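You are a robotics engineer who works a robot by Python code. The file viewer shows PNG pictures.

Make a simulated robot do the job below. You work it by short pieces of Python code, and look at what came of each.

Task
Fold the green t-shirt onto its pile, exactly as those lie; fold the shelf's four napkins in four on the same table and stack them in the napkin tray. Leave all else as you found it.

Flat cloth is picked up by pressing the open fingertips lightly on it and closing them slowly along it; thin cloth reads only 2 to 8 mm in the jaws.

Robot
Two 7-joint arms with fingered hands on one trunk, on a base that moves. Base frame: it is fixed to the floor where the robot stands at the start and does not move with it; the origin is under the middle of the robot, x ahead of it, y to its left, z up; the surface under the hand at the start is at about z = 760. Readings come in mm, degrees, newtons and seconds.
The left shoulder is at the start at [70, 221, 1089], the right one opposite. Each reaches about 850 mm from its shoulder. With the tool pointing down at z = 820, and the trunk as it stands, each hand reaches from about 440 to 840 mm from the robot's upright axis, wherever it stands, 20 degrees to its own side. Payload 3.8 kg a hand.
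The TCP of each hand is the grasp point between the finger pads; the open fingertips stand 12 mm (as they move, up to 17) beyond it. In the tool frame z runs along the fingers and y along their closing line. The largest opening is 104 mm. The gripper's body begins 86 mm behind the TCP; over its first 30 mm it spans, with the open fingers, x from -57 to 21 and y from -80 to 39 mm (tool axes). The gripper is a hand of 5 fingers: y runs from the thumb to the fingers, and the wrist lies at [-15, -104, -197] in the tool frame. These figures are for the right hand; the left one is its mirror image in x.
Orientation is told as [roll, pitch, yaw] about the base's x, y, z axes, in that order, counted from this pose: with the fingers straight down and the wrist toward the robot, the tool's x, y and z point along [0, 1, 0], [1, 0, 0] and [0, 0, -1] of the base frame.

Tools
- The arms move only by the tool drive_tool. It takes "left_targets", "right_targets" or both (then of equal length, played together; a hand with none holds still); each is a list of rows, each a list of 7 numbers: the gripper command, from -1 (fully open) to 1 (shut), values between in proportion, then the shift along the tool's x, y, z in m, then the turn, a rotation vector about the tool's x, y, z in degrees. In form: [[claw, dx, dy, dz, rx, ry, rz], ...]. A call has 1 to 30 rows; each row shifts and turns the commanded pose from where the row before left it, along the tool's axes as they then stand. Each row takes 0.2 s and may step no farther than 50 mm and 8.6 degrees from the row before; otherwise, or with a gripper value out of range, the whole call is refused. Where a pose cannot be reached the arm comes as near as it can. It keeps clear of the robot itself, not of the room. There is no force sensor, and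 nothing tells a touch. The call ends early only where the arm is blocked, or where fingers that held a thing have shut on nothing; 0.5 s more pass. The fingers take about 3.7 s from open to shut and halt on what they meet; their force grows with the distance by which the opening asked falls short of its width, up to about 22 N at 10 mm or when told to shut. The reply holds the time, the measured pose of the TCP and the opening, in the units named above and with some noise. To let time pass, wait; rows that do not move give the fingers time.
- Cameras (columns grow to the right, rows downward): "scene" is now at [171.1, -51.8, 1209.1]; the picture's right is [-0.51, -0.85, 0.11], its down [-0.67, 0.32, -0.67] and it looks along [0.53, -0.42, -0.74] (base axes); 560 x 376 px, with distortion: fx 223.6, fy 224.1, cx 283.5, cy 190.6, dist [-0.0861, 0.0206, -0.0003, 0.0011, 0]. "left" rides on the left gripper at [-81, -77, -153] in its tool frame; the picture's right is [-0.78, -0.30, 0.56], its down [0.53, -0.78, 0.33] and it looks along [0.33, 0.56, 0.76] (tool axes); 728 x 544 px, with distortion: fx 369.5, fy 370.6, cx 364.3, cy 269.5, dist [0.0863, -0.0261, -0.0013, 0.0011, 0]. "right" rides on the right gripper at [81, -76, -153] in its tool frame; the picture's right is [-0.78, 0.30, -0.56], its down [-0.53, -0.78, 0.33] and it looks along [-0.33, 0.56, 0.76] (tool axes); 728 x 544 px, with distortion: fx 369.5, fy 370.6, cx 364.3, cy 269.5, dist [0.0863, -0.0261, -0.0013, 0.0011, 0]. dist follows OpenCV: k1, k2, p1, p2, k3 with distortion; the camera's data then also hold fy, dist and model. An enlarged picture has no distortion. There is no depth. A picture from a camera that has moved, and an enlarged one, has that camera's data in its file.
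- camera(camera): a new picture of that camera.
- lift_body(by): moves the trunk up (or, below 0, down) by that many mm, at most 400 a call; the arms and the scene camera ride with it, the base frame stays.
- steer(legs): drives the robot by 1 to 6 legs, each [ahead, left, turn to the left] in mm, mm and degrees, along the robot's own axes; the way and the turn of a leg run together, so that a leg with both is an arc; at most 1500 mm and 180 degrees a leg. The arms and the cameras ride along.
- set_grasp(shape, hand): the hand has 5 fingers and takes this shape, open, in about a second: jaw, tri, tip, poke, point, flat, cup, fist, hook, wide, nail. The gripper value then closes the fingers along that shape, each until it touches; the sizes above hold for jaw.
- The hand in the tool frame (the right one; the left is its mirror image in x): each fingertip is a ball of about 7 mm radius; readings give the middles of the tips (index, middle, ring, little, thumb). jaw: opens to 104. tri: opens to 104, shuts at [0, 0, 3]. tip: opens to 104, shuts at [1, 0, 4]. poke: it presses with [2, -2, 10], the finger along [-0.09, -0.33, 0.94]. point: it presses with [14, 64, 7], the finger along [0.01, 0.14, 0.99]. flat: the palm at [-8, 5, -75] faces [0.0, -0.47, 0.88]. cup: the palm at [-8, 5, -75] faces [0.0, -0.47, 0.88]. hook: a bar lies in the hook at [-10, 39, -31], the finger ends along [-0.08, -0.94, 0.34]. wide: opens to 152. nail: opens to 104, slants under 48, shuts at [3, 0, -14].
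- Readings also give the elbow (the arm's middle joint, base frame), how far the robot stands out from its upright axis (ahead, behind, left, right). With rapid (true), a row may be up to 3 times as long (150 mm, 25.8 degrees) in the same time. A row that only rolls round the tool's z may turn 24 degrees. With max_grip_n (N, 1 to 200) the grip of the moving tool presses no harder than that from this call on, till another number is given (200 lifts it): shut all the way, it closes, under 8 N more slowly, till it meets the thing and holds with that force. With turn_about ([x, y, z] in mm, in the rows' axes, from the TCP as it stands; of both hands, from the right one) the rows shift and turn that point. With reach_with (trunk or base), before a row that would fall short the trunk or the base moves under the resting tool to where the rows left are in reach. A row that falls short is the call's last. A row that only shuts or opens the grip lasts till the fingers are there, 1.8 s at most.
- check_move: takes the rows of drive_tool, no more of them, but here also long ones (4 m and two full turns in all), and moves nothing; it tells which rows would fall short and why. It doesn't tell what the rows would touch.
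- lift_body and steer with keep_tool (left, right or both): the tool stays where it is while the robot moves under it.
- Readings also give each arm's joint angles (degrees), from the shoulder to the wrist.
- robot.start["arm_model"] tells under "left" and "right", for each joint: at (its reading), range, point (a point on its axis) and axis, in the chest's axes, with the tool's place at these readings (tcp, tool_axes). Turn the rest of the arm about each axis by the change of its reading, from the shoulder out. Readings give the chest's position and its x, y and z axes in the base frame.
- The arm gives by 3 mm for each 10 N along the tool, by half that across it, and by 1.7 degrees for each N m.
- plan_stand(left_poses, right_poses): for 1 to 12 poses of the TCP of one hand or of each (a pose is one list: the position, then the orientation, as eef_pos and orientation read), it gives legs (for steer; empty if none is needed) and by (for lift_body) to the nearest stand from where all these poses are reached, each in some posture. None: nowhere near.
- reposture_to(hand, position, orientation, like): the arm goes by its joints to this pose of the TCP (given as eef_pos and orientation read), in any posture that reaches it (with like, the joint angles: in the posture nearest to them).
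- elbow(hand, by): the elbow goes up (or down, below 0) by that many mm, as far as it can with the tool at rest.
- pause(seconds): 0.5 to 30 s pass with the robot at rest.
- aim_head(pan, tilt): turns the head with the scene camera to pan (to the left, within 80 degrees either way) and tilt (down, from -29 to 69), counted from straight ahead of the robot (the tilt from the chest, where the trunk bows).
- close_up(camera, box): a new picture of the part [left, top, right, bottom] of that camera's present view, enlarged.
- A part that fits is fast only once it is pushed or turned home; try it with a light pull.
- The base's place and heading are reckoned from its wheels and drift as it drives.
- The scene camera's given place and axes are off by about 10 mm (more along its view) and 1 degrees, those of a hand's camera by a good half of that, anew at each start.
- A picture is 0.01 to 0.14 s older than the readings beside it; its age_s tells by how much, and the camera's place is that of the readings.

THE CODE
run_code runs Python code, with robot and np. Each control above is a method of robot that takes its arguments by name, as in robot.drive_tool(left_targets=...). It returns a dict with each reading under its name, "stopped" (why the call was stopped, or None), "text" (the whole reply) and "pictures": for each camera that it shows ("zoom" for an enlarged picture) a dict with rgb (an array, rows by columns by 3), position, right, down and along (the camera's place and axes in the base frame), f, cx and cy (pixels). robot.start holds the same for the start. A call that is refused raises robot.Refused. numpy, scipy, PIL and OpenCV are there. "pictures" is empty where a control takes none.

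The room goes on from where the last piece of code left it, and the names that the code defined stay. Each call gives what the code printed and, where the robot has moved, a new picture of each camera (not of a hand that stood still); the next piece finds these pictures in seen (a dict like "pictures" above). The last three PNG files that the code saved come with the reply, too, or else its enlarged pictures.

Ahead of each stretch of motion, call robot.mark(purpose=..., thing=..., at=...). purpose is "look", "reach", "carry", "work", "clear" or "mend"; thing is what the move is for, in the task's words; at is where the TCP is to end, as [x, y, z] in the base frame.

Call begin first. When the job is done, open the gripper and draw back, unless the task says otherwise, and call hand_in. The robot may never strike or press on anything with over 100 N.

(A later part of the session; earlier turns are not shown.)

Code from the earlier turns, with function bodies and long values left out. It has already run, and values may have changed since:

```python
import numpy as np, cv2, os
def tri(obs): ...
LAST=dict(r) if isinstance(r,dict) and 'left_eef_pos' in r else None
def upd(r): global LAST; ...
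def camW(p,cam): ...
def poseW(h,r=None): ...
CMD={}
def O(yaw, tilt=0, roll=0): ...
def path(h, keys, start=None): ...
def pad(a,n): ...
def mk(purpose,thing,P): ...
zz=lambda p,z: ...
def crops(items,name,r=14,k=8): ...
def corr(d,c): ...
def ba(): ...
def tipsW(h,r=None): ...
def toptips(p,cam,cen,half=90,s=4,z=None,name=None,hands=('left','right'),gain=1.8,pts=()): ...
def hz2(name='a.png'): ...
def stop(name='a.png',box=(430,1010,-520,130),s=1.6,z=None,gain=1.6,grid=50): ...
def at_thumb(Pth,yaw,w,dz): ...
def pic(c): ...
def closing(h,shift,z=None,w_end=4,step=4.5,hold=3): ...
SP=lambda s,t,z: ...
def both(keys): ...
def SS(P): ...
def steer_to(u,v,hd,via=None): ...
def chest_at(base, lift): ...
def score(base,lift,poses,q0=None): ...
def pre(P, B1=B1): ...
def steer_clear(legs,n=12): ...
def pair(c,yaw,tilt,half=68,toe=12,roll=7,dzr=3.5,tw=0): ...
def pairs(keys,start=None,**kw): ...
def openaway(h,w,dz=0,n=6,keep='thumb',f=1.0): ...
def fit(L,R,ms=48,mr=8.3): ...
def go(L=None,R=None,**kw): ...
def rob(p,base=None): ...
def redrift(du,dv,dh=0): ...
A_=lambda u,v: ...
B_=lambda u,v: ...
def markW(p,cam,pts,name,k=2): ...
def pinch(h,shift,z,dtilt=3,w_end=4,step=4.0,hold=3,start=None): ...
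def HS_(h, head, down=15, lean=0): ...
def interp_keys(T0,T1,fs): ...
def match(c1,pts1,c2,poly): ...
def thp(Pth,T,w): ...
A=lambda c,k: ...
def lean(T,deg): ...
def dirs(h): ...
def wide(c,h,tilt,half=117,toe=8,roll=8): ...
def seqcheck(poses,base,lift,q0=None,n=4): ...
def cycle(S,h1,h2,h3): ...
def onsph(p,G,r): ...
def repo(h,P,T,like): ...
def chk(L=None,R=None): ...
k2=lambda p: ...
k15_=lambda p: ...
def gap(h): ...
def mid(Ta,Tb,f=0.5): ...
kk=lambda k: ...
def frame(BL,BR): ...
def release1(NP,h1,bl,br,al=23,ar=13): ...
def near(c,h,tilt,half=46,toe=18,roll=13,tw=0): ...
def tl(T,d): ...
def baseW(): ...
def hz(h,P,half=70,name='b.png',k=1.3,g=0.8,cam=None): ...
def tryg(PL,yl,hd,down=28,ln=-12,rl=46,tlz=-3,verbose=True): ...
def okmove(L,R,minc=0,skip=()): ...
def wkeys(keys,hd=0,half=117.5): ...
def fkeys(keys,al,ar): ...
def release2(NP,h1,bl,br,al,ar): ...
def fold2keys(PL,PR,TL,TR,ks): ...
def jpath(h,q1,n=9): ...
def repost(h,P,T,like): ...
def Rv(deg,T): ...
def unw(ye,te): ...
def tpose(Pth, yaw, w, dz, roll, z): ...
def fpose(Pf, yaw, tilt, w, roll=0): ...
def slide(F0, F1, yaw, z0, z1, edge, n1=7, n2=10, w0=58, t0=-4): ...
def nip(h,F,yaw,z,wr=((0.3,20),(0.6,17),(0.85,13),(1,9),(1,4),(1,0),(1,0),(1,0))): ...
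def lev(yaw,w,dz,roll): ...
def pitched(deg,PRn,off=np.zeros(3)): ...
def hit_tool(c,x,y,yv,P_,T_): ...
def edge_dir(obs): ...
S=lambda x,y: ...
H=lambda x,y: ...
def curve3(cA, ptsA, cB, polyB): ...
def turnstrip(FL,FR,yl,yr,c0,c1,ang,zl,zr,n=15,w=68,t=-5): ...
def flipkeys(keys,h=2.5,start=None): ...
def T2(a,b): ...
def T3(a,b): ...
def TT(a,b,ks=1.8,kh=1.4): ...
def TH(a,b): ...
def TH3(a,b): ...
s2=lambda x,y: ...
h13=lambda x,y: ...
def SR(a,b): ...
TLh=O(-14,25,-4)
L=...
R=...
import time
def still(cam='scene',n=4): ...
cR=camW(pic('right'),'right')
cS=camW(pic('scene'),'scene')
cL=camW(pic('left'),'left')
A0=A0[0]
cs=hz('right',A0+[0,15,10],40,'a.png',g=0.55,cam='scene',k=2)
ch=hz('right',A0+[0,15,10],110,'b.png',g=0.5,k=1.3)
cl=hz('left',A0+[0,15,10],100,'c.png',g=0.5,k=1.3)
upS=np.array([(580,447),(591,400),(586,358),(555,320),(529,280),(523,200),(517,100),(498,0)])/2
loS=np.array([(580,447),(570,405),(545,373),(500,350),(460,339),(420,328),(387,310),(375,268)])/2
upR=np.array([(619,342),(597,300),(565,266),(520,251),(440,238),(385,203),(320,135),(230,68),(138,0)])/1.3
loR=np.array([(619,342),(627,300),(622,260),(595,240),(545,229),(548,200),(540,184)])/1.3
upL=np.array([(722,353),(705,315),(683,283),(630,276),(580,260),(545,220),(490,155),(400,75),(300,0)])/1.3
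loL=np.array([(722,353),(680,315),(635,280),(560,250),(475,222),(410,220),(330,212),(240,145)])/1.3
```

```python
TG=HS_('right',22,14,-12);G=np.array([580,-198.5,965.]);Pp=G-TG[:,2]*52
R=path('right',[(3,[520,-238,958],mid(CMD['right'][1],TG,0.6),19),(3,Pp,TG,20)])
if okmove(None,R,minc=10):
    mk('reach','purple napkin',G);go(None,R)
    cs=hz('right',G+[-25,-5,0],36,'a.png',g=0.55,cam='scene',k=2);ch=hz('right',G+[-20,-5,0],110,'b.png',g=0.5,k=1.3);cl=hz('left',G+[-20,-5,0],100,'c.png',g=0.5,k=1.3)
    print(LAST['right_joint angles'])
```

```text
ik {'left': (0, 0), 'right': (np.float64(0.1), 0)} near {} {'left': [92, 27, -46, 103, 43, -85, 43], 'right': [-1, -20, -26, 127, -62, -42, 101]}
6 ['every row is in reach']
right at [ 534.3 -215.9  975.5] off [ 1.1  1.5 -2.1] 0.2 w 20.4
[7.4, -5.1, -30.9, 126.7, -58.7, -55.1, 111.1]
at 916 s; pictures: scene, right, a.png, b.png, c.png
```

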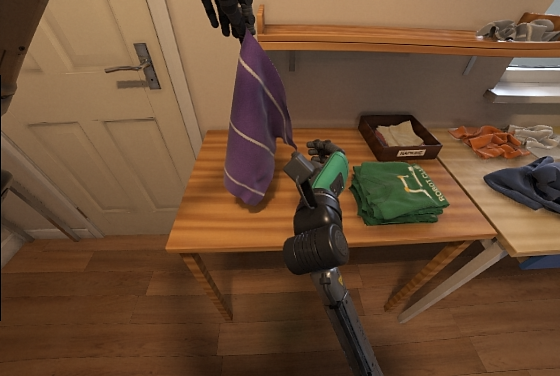

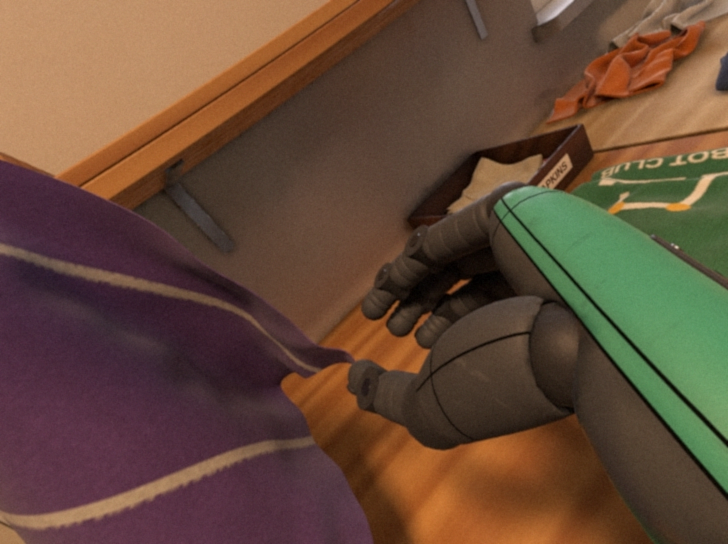

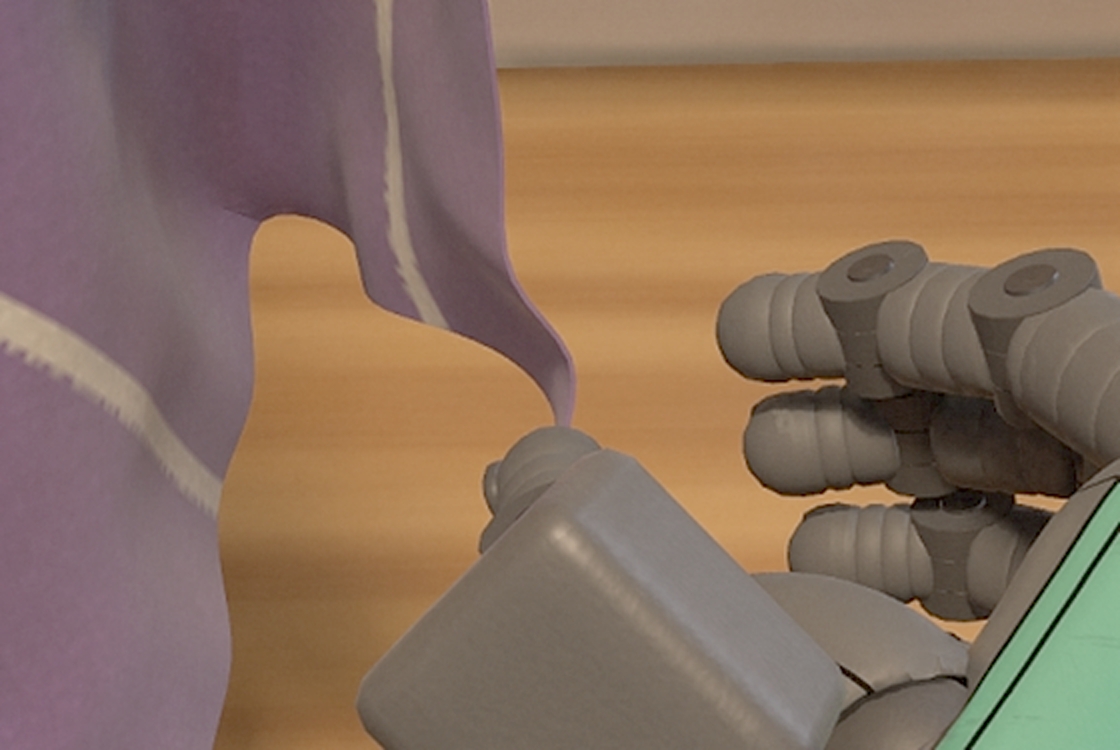

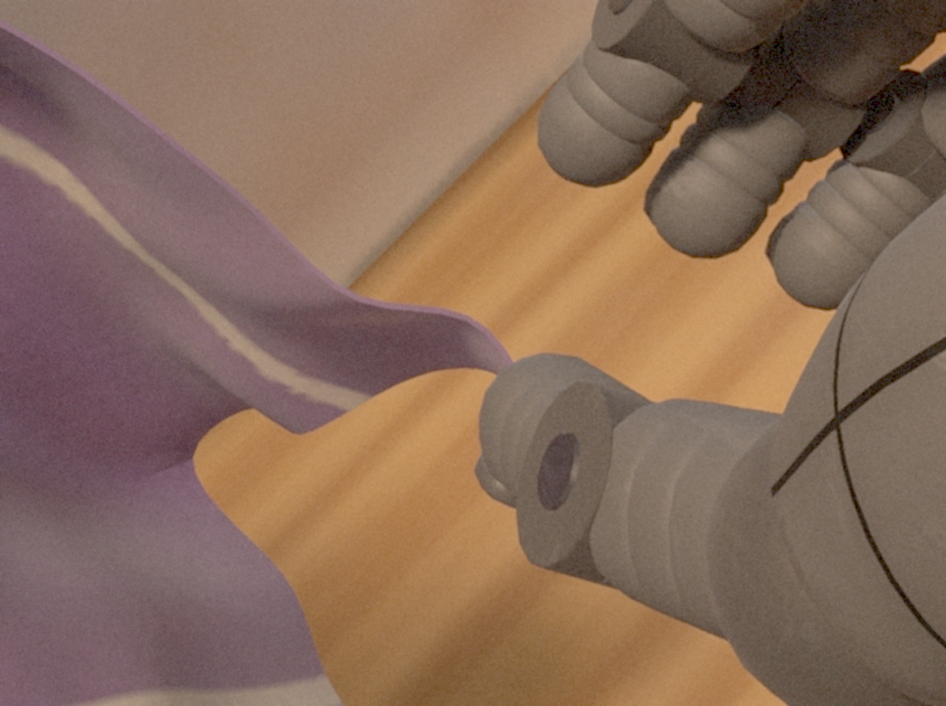

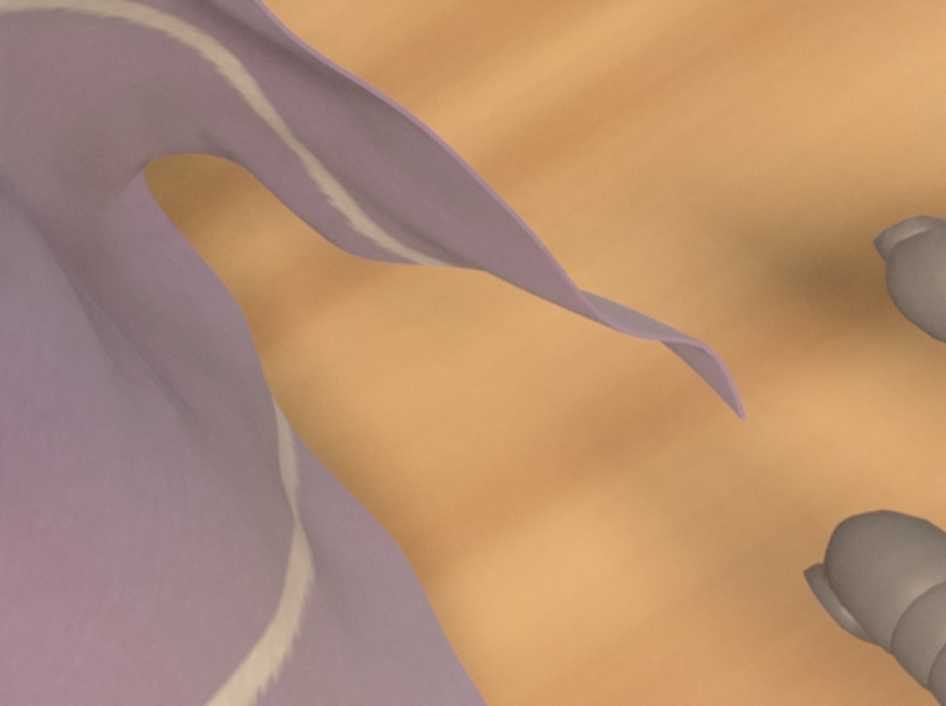

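```python
tp=tipsW('right')
th_,e=tri([(cl,*h13(882,568)),(cs,*s2(552,480)),(ch,*h13(540,412))]);print(th_-tp[4],e)
ix_,e=tri([(cs,*s2(768,328)),(ch,*h13(595,130))]);print(ix_-tp[0],e)
st,e=tri([(cl,*h13(437,264)),(cs,*s2(441,327)),(ch,*h13(358,403))]);print('stripe',st,e)
A1=tri([(cl,*h13(744,418)),(cs,*s2(565,438))]);print(A1)
off=((th_-tp[4])+(ix_-tp[0]))/2;cmderr=poseW('right')[0]-CMD['right'][0];print(off,cmderr)
```

```text
[ 0.2028271  -1.0609658  -0.26316519] [1.2, 1.9, 2.8]
[-23.928634     5.81140016  12.66762134] [0.3, 0.3]
stripe [ 591.3 -190.   952.5] [0.4, 1.7, 1.9]
(array([ 553.3, -202.8,  958.5]), [0.1, 0.1])
[-11.86290345   2.37521718   6.20222807] [ 1.10797403  1.47123537 -2.07993857]
at 916 s; pictures: none, as the robot has not moved
```

```python
Pg=np.array([576,-199.5,968.5])
R=path('right',[(2,Pg-TG[:,2]*20+[0,-0.5,0],TG,20),(3,Pg,TG,18),(4,Pg,TG,0),(2,None,None,0)])
if okmove(None,R,minc=10):
    go(None,R,max_grip_n=18);print(gap('right'),LAST['right_fingertips'])
    ch=hz('right',poseW('right')[0],90,'b.png',g=0.5,k=1.3);cl=hz('left',poseW('right')[0],80,'c.png',g=0.5,k=1.3)
```

```text
ik {'left': (0, 0), 'right': (np.float64(0.2), 0)} near {} {'left': [92, 27, -46, 103, 43, -85, 43], 'right': [14, -8, -29, 117, -59, -53, 114]}
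11 ['every row is in reach']
right at [ 577.5 -197.   966.1] off [ 1.5  2.5 -2.4] 0.2 w 4.6
[12.7 13.1] [[7.0, 9.0, 3.2], [-11.0, 5.8, 2.0], [-26.8, 5.0, -0.6], [-43.4, 6.9, -12.7], [0.0, -1.1, 0.1]]
at 921 s; pictures: scene, right, b.png, c.png
```

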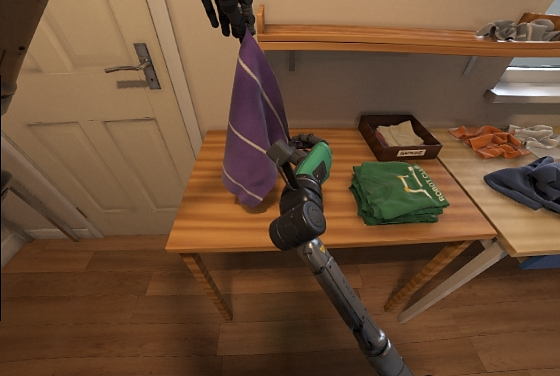

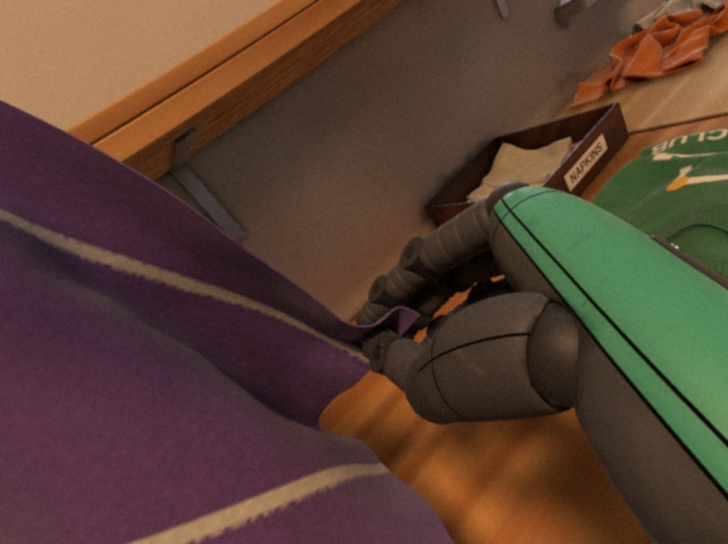

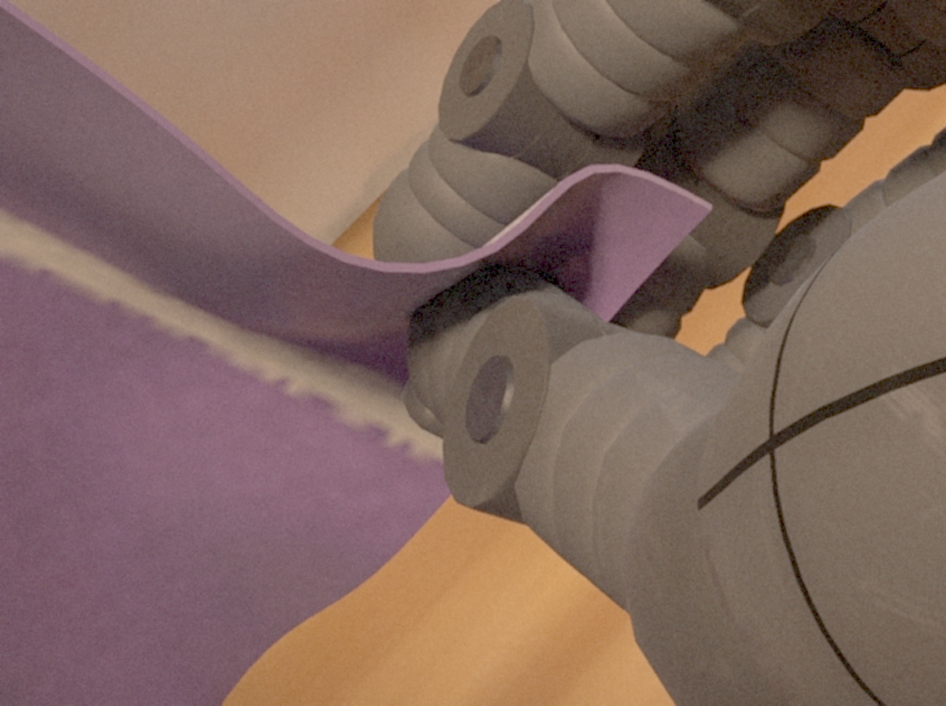

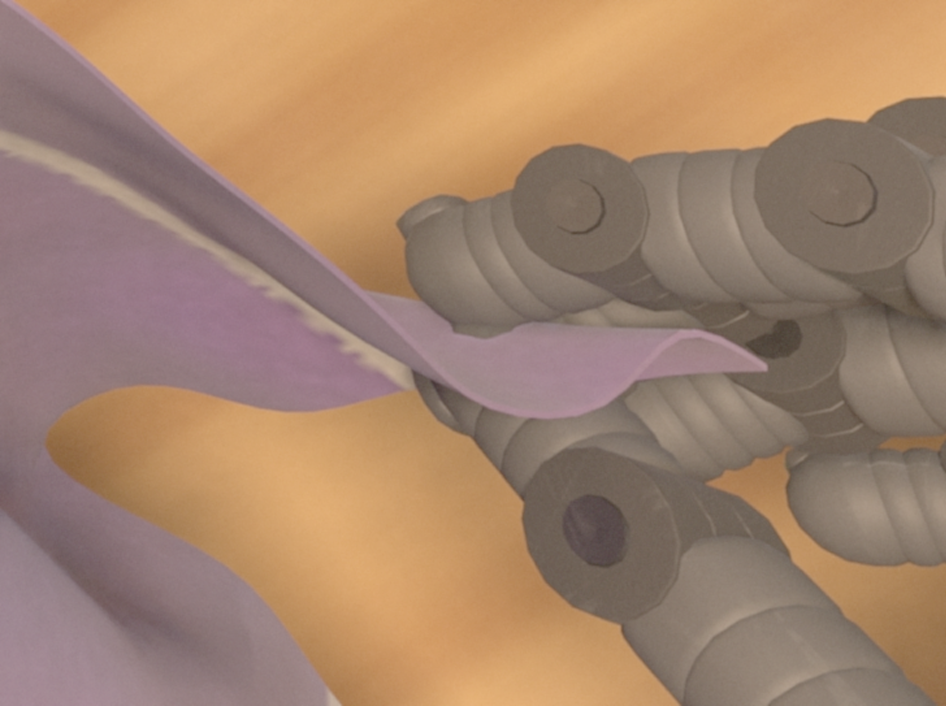

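```python
a,b=wide([478,-150,1054],0,6,half=119)
L=path('left',[(4,[560,-70,1130],mid(CMD['left'][1],a[1],0.4),0),(6,a[0],a[1],0)])
R=path('right',[(4,[555,-240,1005],mid(CMD['right'][1],b[1],0.45),0),(6,b[0],b[1],0)])
print([round(np.linalg.norm(x[0]-y[0])) for x,y in zip(L,R)])
print(okmove(L,R,minc=10))
```

```text
[213, 211, 211, 211, 212, 216, 220, 226, 232, 238]
ik {'left': (np.float64(0.1), 0), 'right': (np.float64(0.0), 13)} near {} {'left': [75, 46, -38, 126, 59, -98, 54], 'right': [62, 28, -21, 125, 45, -112, 40]}
14 ['every row is in reach']
True
at 924 s; pictures: scene
```

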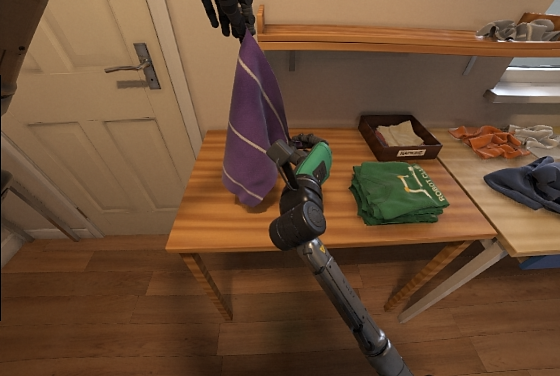

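```python
mk('work','purple napkin',[478,-150,1054]);go(L,R)
upd(robot.aim_head(pan=-3,tilt=47))
print(gap('left'),gap('right'),LAST['right_joint angles'],LAST['left_joint angles'])
cs=hz('right',[478,-150,930],130,'a.png',g=0.6,cam='scene',k=2)
stop('c.png',box=(400,800,-460,160),s=1.4)
```

```text
left at [ 479.6  -31.3 1052. ] off [ 1.6 -0.3 -2. ] 0.3 w 0.0
right at [ 479.7 -268.  1054.3] off [ 1.7  1.  -2.2] 0.4 w 4.8
[14.1 13.4] [13.  11.7] [66.7, 36.3, -27.4, 125.3, 51.9, -104.9, 46.3] [75.5, 45.9, -38.3, 125.8, 59.1, -97.5, 54.0]
at 929 s; pictures: scene, right, left, a.png, c.png
```

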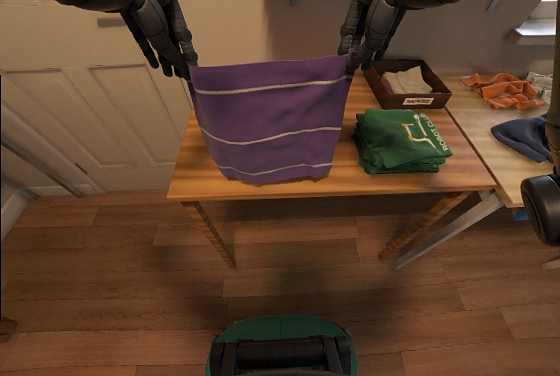

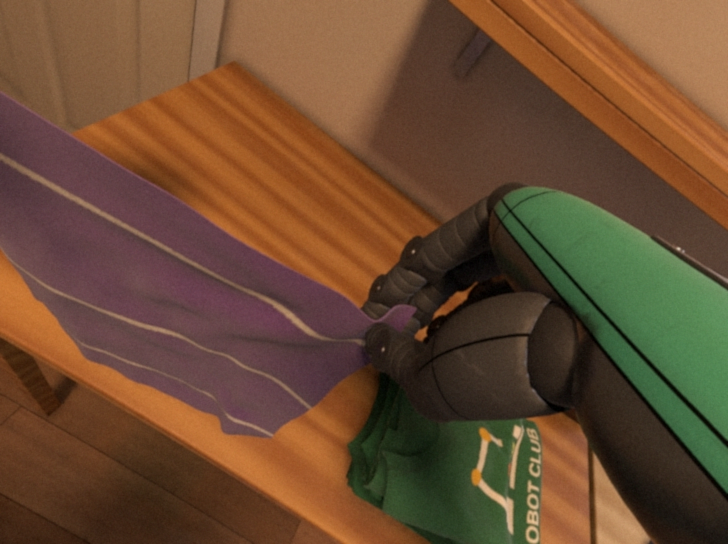

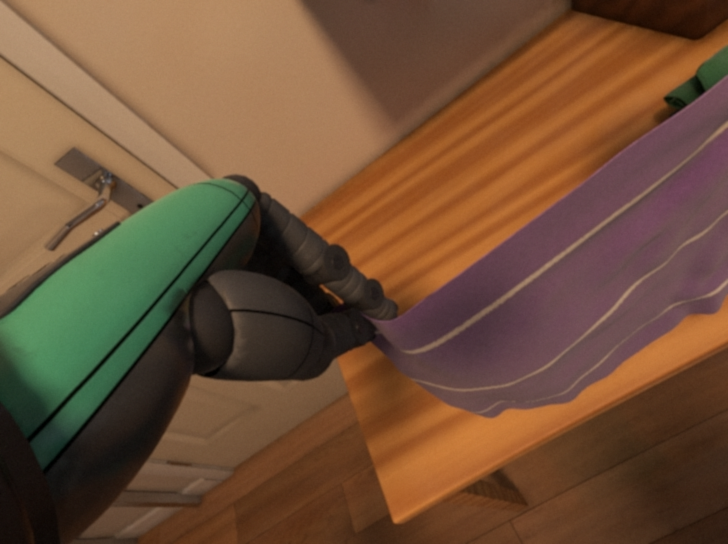

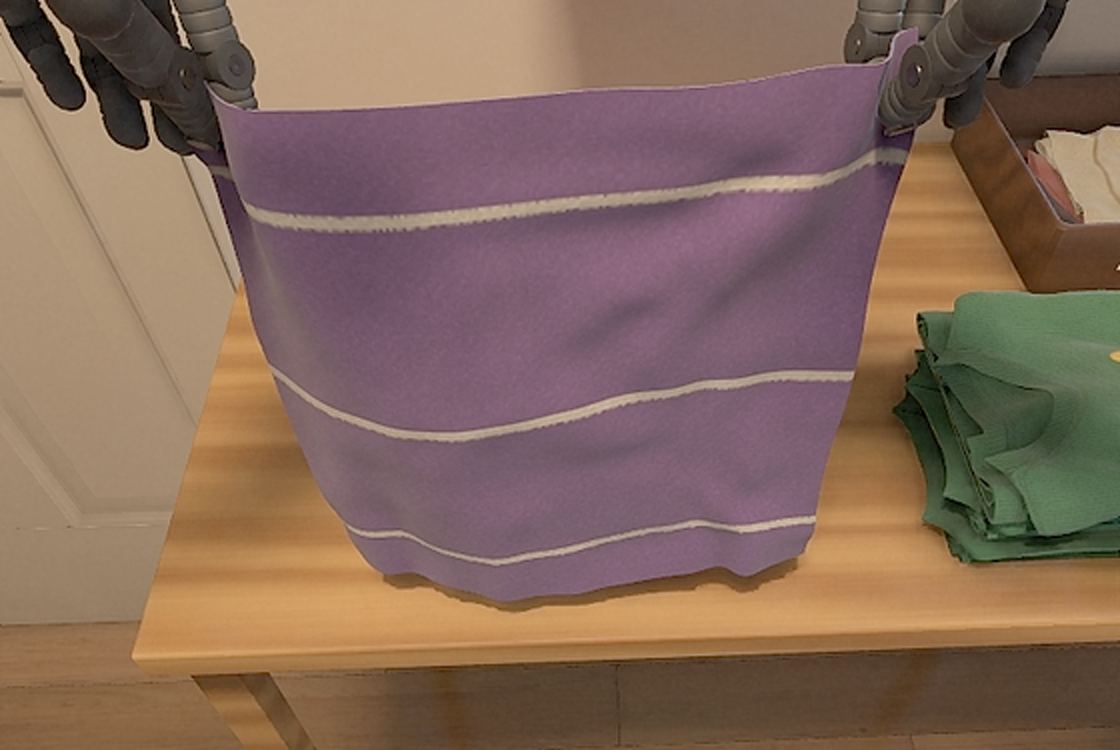

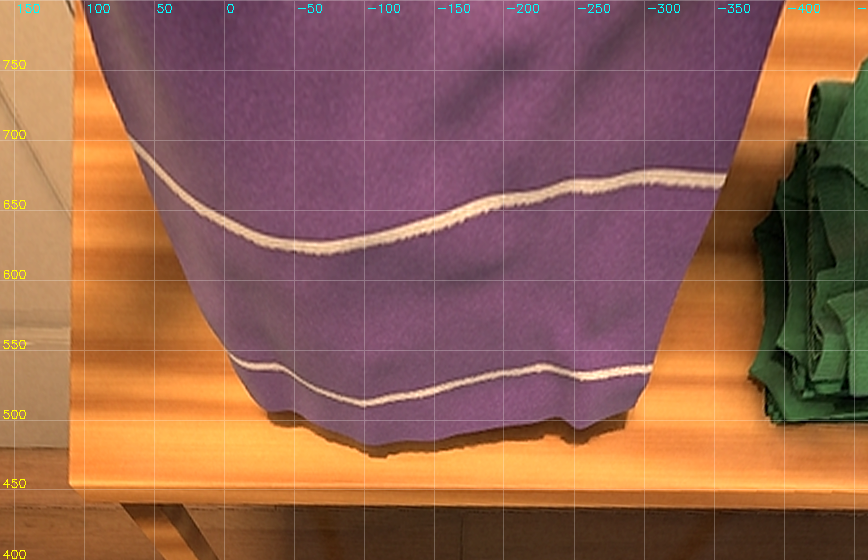

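```python
cR=camW(pic('right'),'right');cL=camW(pic('left'),'left')
print(tri([(cs,*s2(384,571)),(cL,489,417)]),tri([(cs,*s2(805,551)),(cR,272,436)]))
L,R=wkeys([(3,[415,-146,1046],3),(3,[410,-142,985],3),(2,[440,-140,940],6),(3,[530,-140,890],12),(3,[625,-140,872],16),(3,[712,-140,868],18)],hd=0,half=121)
if okmove(L,R,minc=5):
    mk('work','purple napkin',[712,-140,868]);go(L,R);print(gap('left'),gap('right'))
    stop('c.png',box=(430,760,-360,40),s=2.3)
```

```text
(array([484. , -38.8, 796.1]), [0.5, 0.5]) (array([ 491.9, -287. ,  788.7]), [1.1, 1.1])
ik {'left': (np.float64(4.2), 6), 'right': (np.float64(0.1), 2)} near {} {'left': [65, 32, -51, 80, 36, -49, 34], 'right': [61, 24, -41, 78, 31, -53, 28]}
17 ['every row is in reach']
left at [713.4 -19.2 865.5] off [ 1.4 -0.2 -2.5] 0.3 w 0.0
right at [ 713.8 -258.1  868.1] off [ 1.8  2.9 -2.4] 0.4 w 4.8
[14.1 12.9] [13.  11.7]
at 934 s; pictures: scene, right, left, c.png
```

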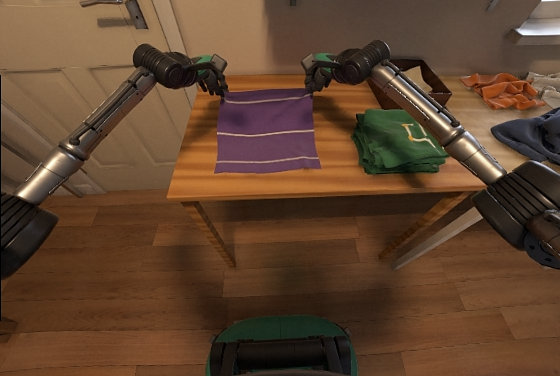

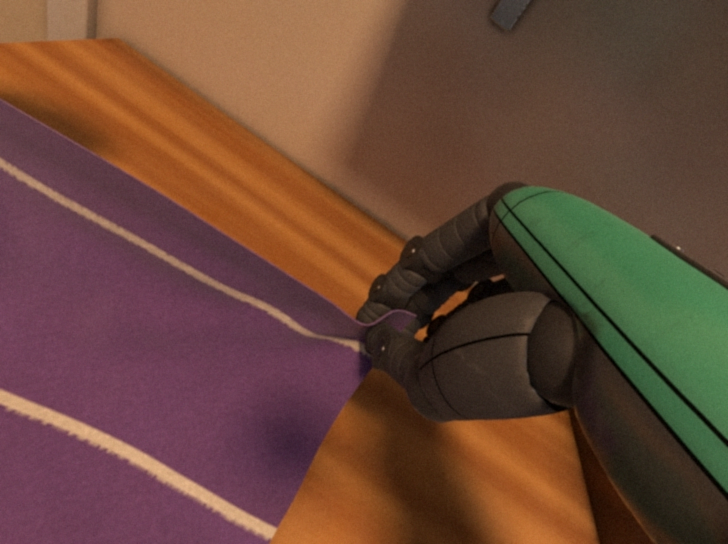

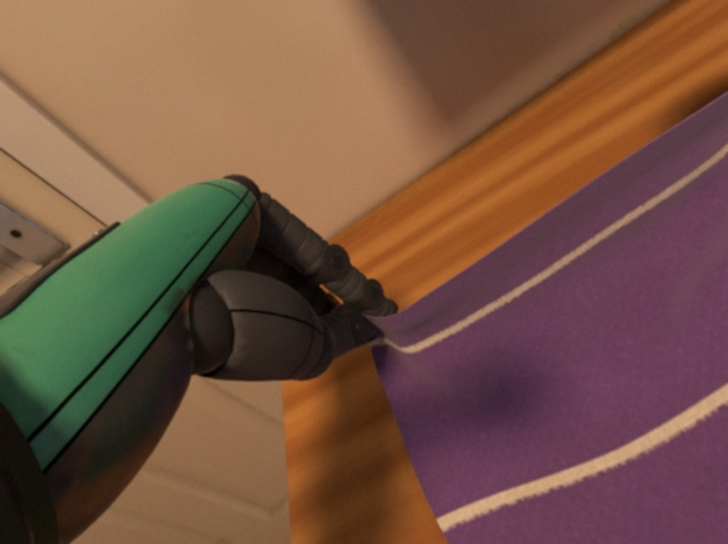

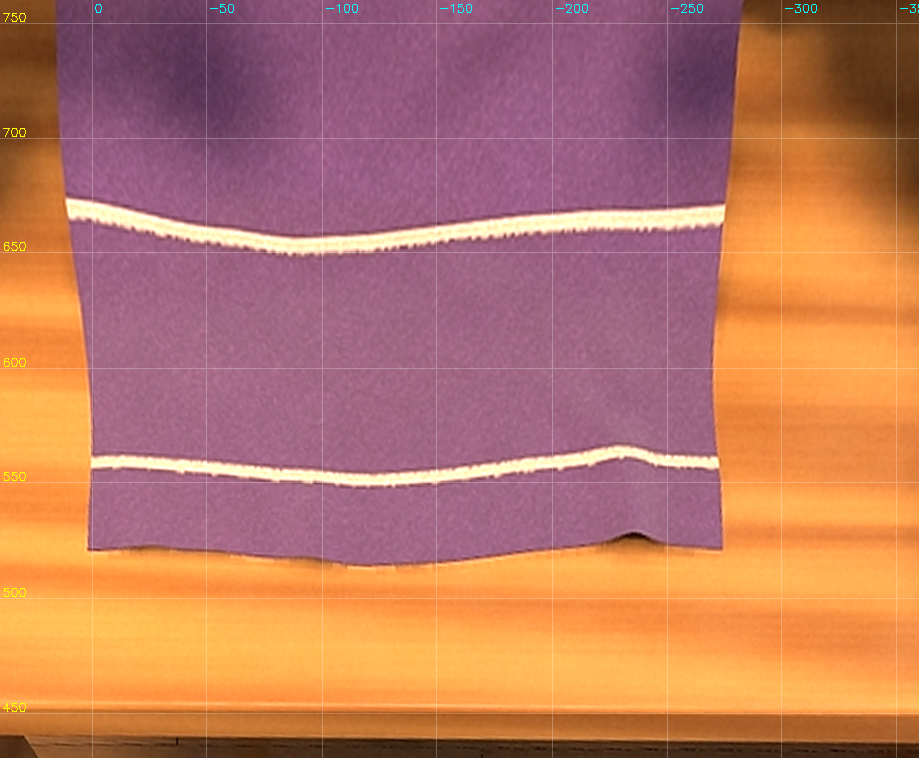

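```python
NP,e1,e2,h1,W=frame((521,1.5),(521,-274));bl=17;br=W-14;al=13;ar=17
L,R=fkeys([(2,135,872,20),(2,98,860,23),(2,66,831,27),(2,35,801,30),(2,13,785,31)],al,ar)
print(np.linalg.norm(L[-1][0]-R[-1][0]))
if okmove(L,R,minc=5,skip=('table',)):
    go(L,R);print(gap('left'),gap('right'))
    stop('c.png',box=(450,720,-340,60),s=2.4)
    cl=hz('left',poseW('left')[0]+[0,-20,-10],150,'a.png',g=0.55);ch=hz('right',poseW('right')[0]+[0,20,-10],150,'b.png',g=0.55)
```

```text
244.54549678945224
ik {'left': (np.float64(0.0), 9), 'right': (np.float64(0.0), 9)} near {} {'left': [24, 48, -42, 117, -8, -39, 66], 'right': [28, 45, -45, 115, -8, -41, 65]}
10 ['every row is in reach']
left at [547.9 -15.6 783.1] off [ 0.9 -0.1 -1.9] 0.3 w 0.0
right at [ 553.  -257.   785.3] off [ 2.   3.  -2.2] 0.4 w 4.6
[14.6 12.6] [12.1 11.7]
at 937 s; pictures: scene, right, left, c.png, a.png, b.png
```

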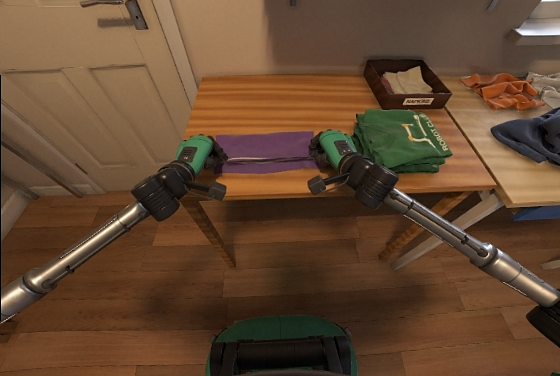

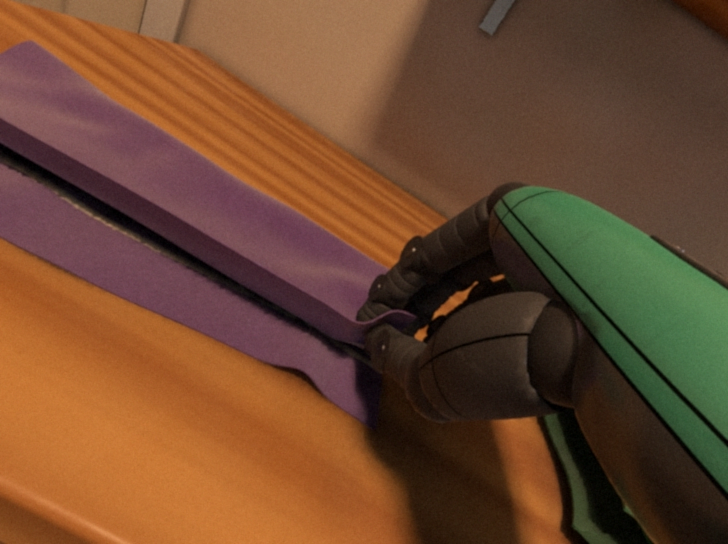

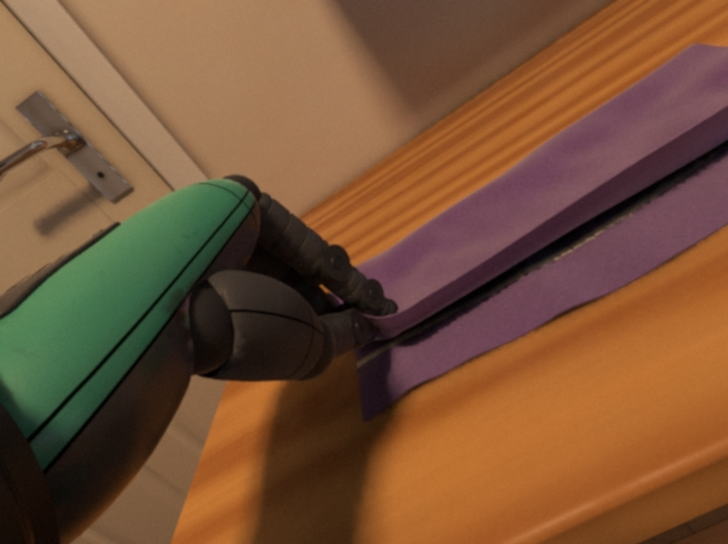

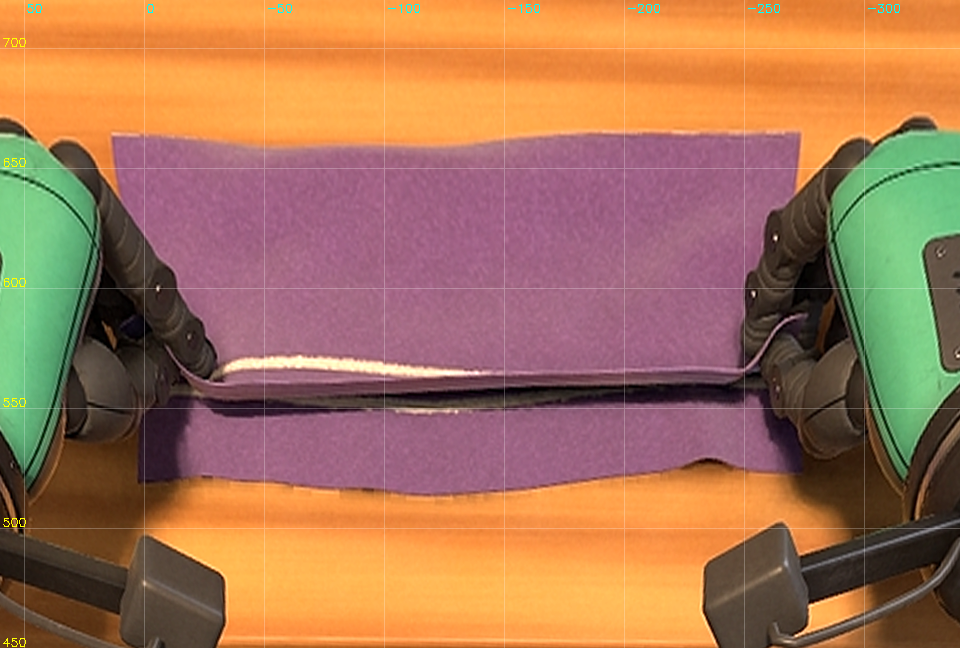

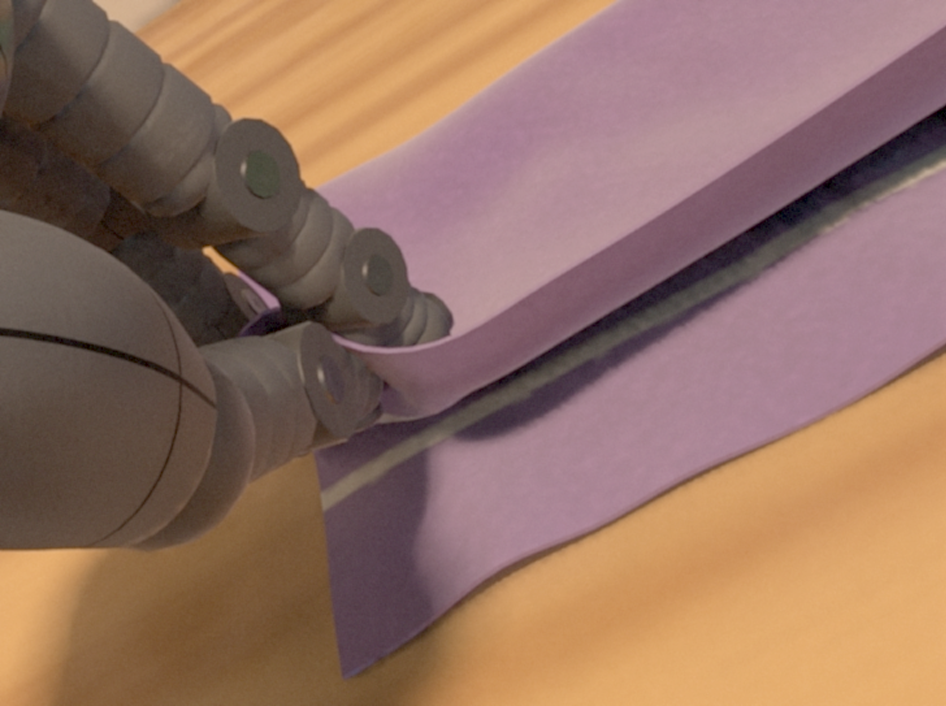

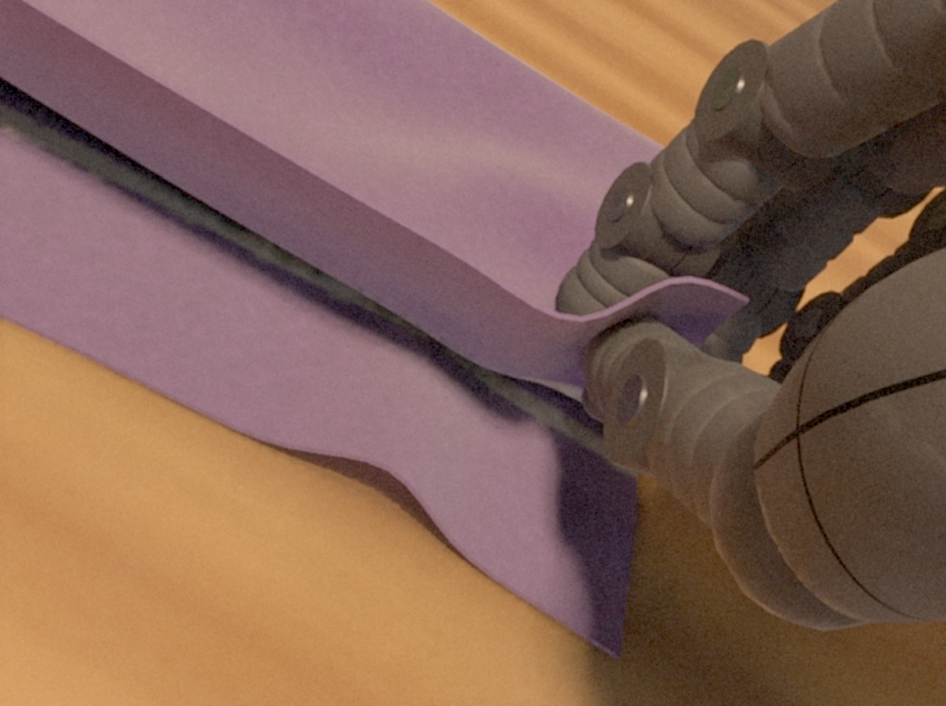

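```python
al=17;ar=22
L,R=fkeys([(2,0,780,31)],al,ar)
Lr=path('left',[(3,NP(al-6,bl,782),O(h1-6,17,-4),20),(3,NP(al-42,bl,783),O(h1-6,10,-4),26),(2,NP(al-46,bl,815),O(h1-2,6,-3),34)],start=L[-1])
Rr=path('right',[(3,NP(ar-6,br,784),O(h1+7,17,4),20),(3,NP(ar-44,br,785.5),O(h1+8,10,5),26),(2,NP(ar-48,br-2,820),O(h1+20,6,4),34)],start=R[-1])
hl=fpose([*NP(138-24,24,0)[:2],815],48,-5,60);hr=fpose([*NP(24,W-22,0)[:2],820],98,-5,60)
Lr+=path('left',[(8,*hl)],start=Lr[-1]);Rr+=path('right',[(8,*hr)],start=Rr[-1])
print(okmove(L+Lr,R+Rr,minc=5,skip=('table',)))
```

```text
ik {'left': (np.float64(0.1), 0), 'right': (np.float64(0.2), 0)} near {} {'left': [63, 10, -46, 76, 9, -106, 82], 'right': [71, 34, -54, 73, 91, -87, -67]}
26 ['every row is in reach']
True
at 937 s; pictures: scene
```

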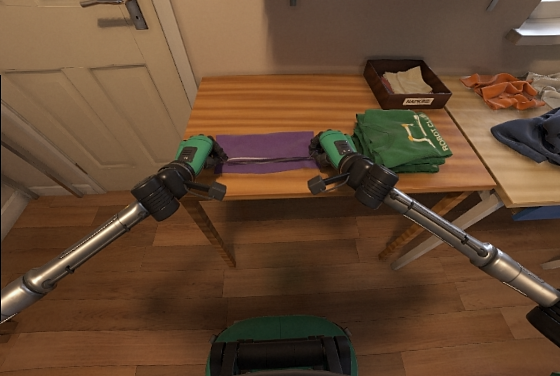

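```python
mk('work','purple napkin',NP(al,W/2,780));go(L,R)
mk('clear','purple napkin',hl[0]);go(Lr,Rr)
stop('c.png',box=(450,720,-340,60),s=2.4)
cl=hz('left',NP(70,60,763),230,'a.png',g=0.55);ch=hz('right',NP(70,W-60,763),230,'b.png',g=0.55)
```

```text
left at [539.1 -15.1 777.8] off [ 1.1  0.4 -2.2] 0.3 w 0.0
right at [ 545.  -257.5  779.6] off [ 2.   2.5 -2.9] 0.3 w 4.6
left at [612.2 -49.1 820.4] off [ 1.9  0.8 -2.1] 0.3 w 60.2
right at [ 552.2 -286.4  824.9] off [ 2.1  2.2 -2.6] 0.3 w 59.6
at 943 s; pictures: scene, right, left, c.png, a.png, b.png
```

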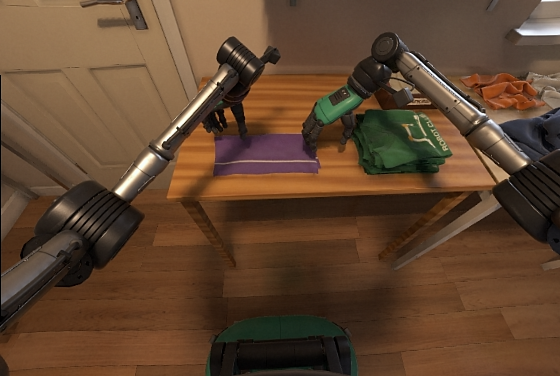

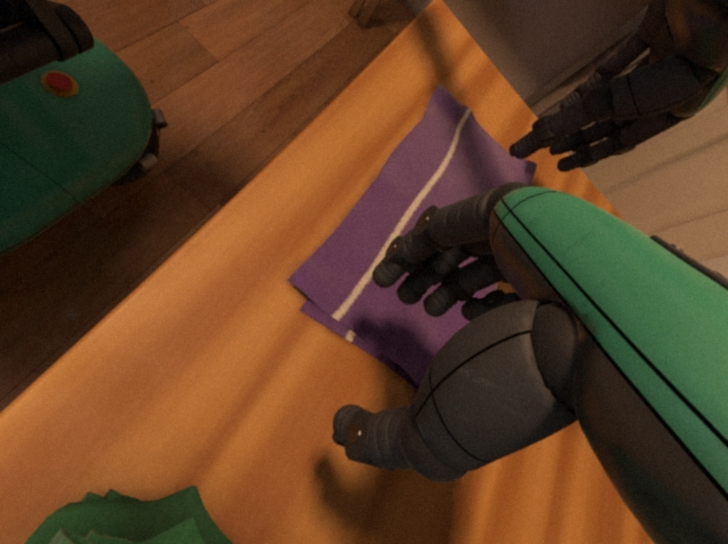

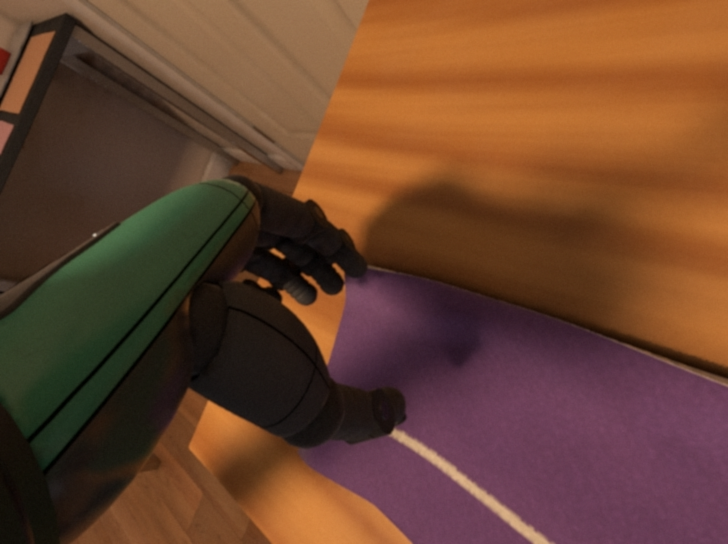

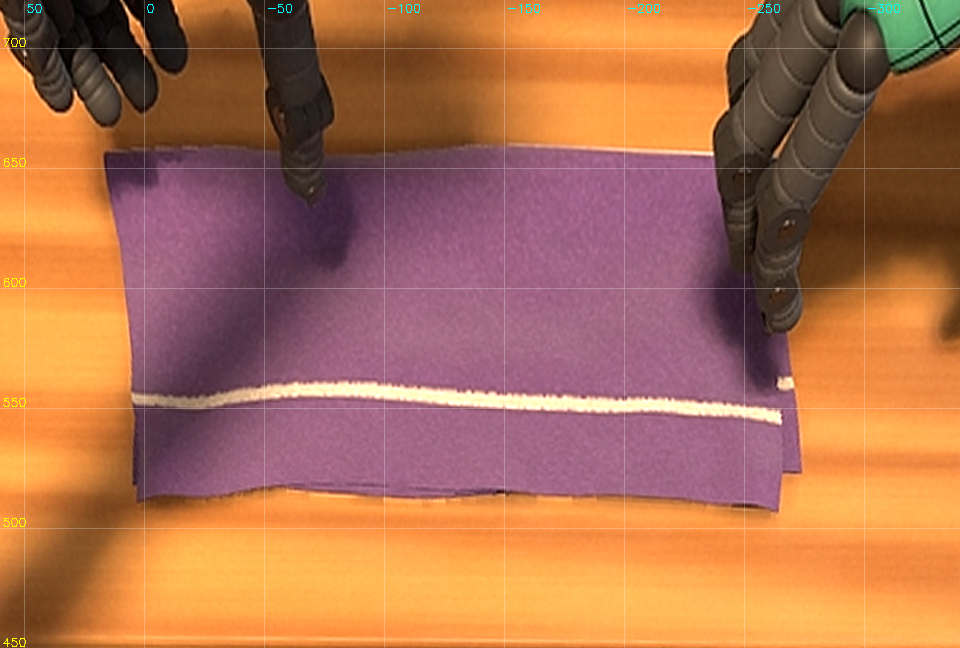

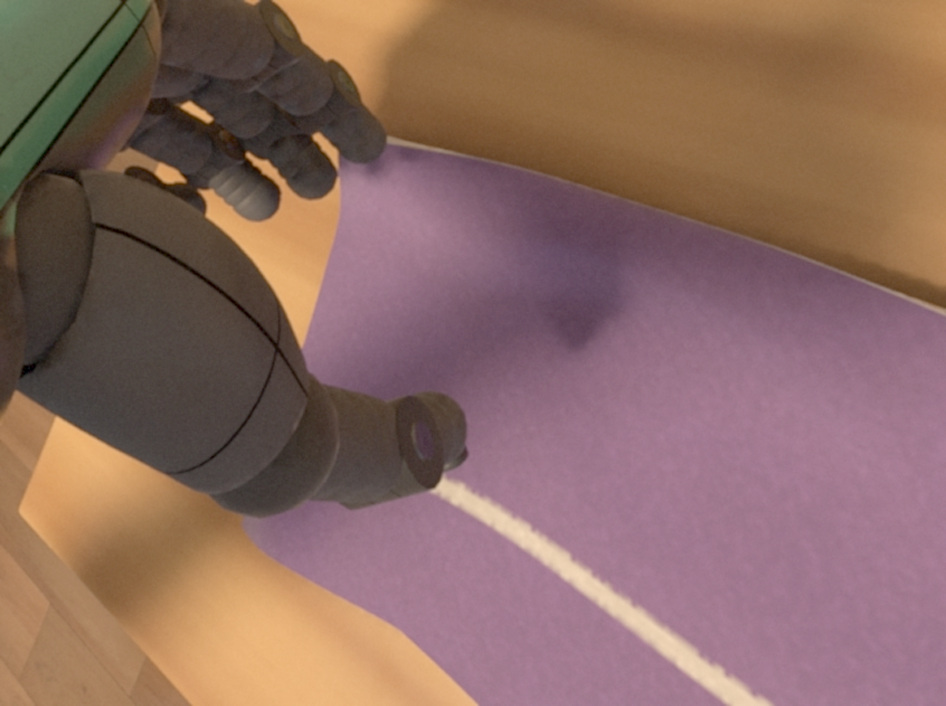

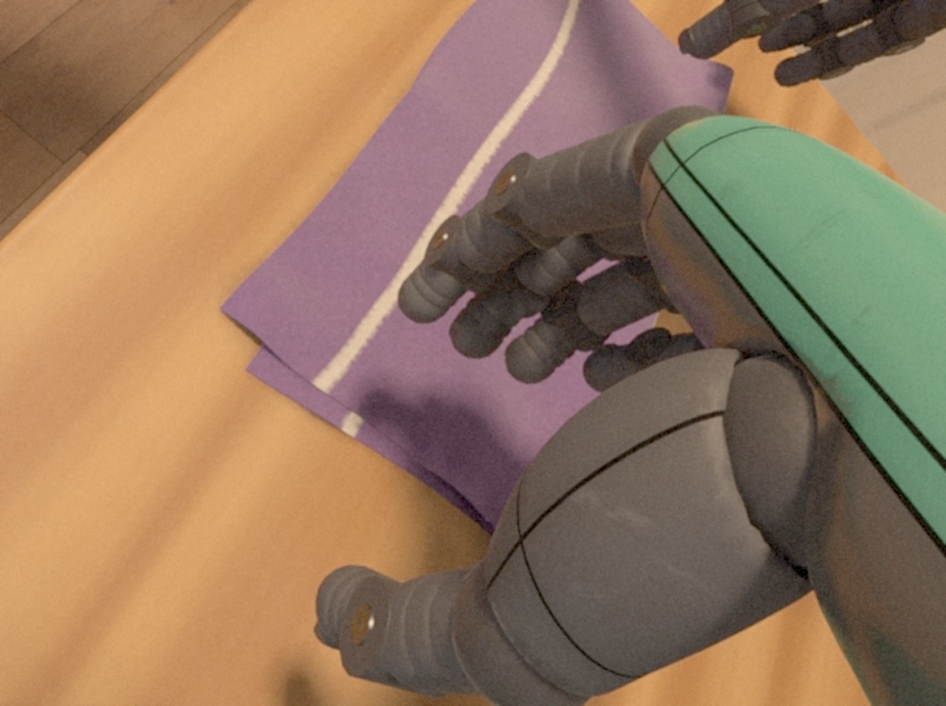

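```python
CMD['left'][0]=CMD['left'][0]+[1.5,0.3,-2.2];CMD['right'][0]=CMD['right'][0]+[2,2.4,-2.5]
FL=[630,-12];FR=[546,-246];c0=np.array([584,-128.])
L0=path('left',[(2,*fpose([*FL,785],48,-5,66)),(2,*fpose([*FL,763.8],48,-5,68))]);R0=path('right',[(2,*fpose([*FR,788],98,-5,66)),(2,*fpose([*FR,766.3],98,-5,68))])
L1,R1=turnstrip(FL,FR,48,98,c0,(596,-98),-90,763.8,766.3)
for i,r in enumerate(R1): r[0]=r[0]+[0,0,2.2*(i+1)/len(R1)]
if okmove(L0+L1,R0+R1,minc=5,skip=('table',)):
    mk('reach','purple napkin',L0[-1][0]);go(L0,R0);print(tipsW('left')[:,2].round(1),tipsW('right')[:,2].round(1))
```

```text
Traceback (most recent call last):
  File "code355", line 5, in turnstrip
    L.append(fpose([*(c+M@(np.array(FL)-c0)),zl],yl+ang*s,t,w));R.append(fpose([*(c+M@(np.array(FR)-c0)),zr],yr+ang*s,t,w))
             ~~~~~^^^^^^^^^^^^^^^^^^^^^^^^^^^^^^^^^^^^^^^^^^^^
  File "code307", line 3, in fpose
    T=O(yaw,tilt,roll);return [np.array(Pf,float)-T@np.array([0,(w+15)/2,4.2]),T,w]
  File "code15", line 16, in O
    return ori2R([0,0,yaw])@Rot.from_euler('x',-tilt,degrees=True).as_matrix()@Rot.from_euler('y',roll,degrees=True).as_matrix()
           ~~~~~^^^^^^^^^^^
  File "code5", line 6, in ori2R
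    def ori2R(o): return Rot.from_euler('xyz',o,degrees=True).as_matrix()@R0
                         ~~~~~~~~~~~~~~~~~~~~~~~~~~~~~~~~~~~~~~~~~~~~~~~~^~~
ValueError: setting an array element with a sequence. The requested array has an inhomogeneous shape after 2 dimensions. The detected shape was (4, 3) + inhomogeneous part.
at 943 s; pictures: none, as the robot has not moved
```

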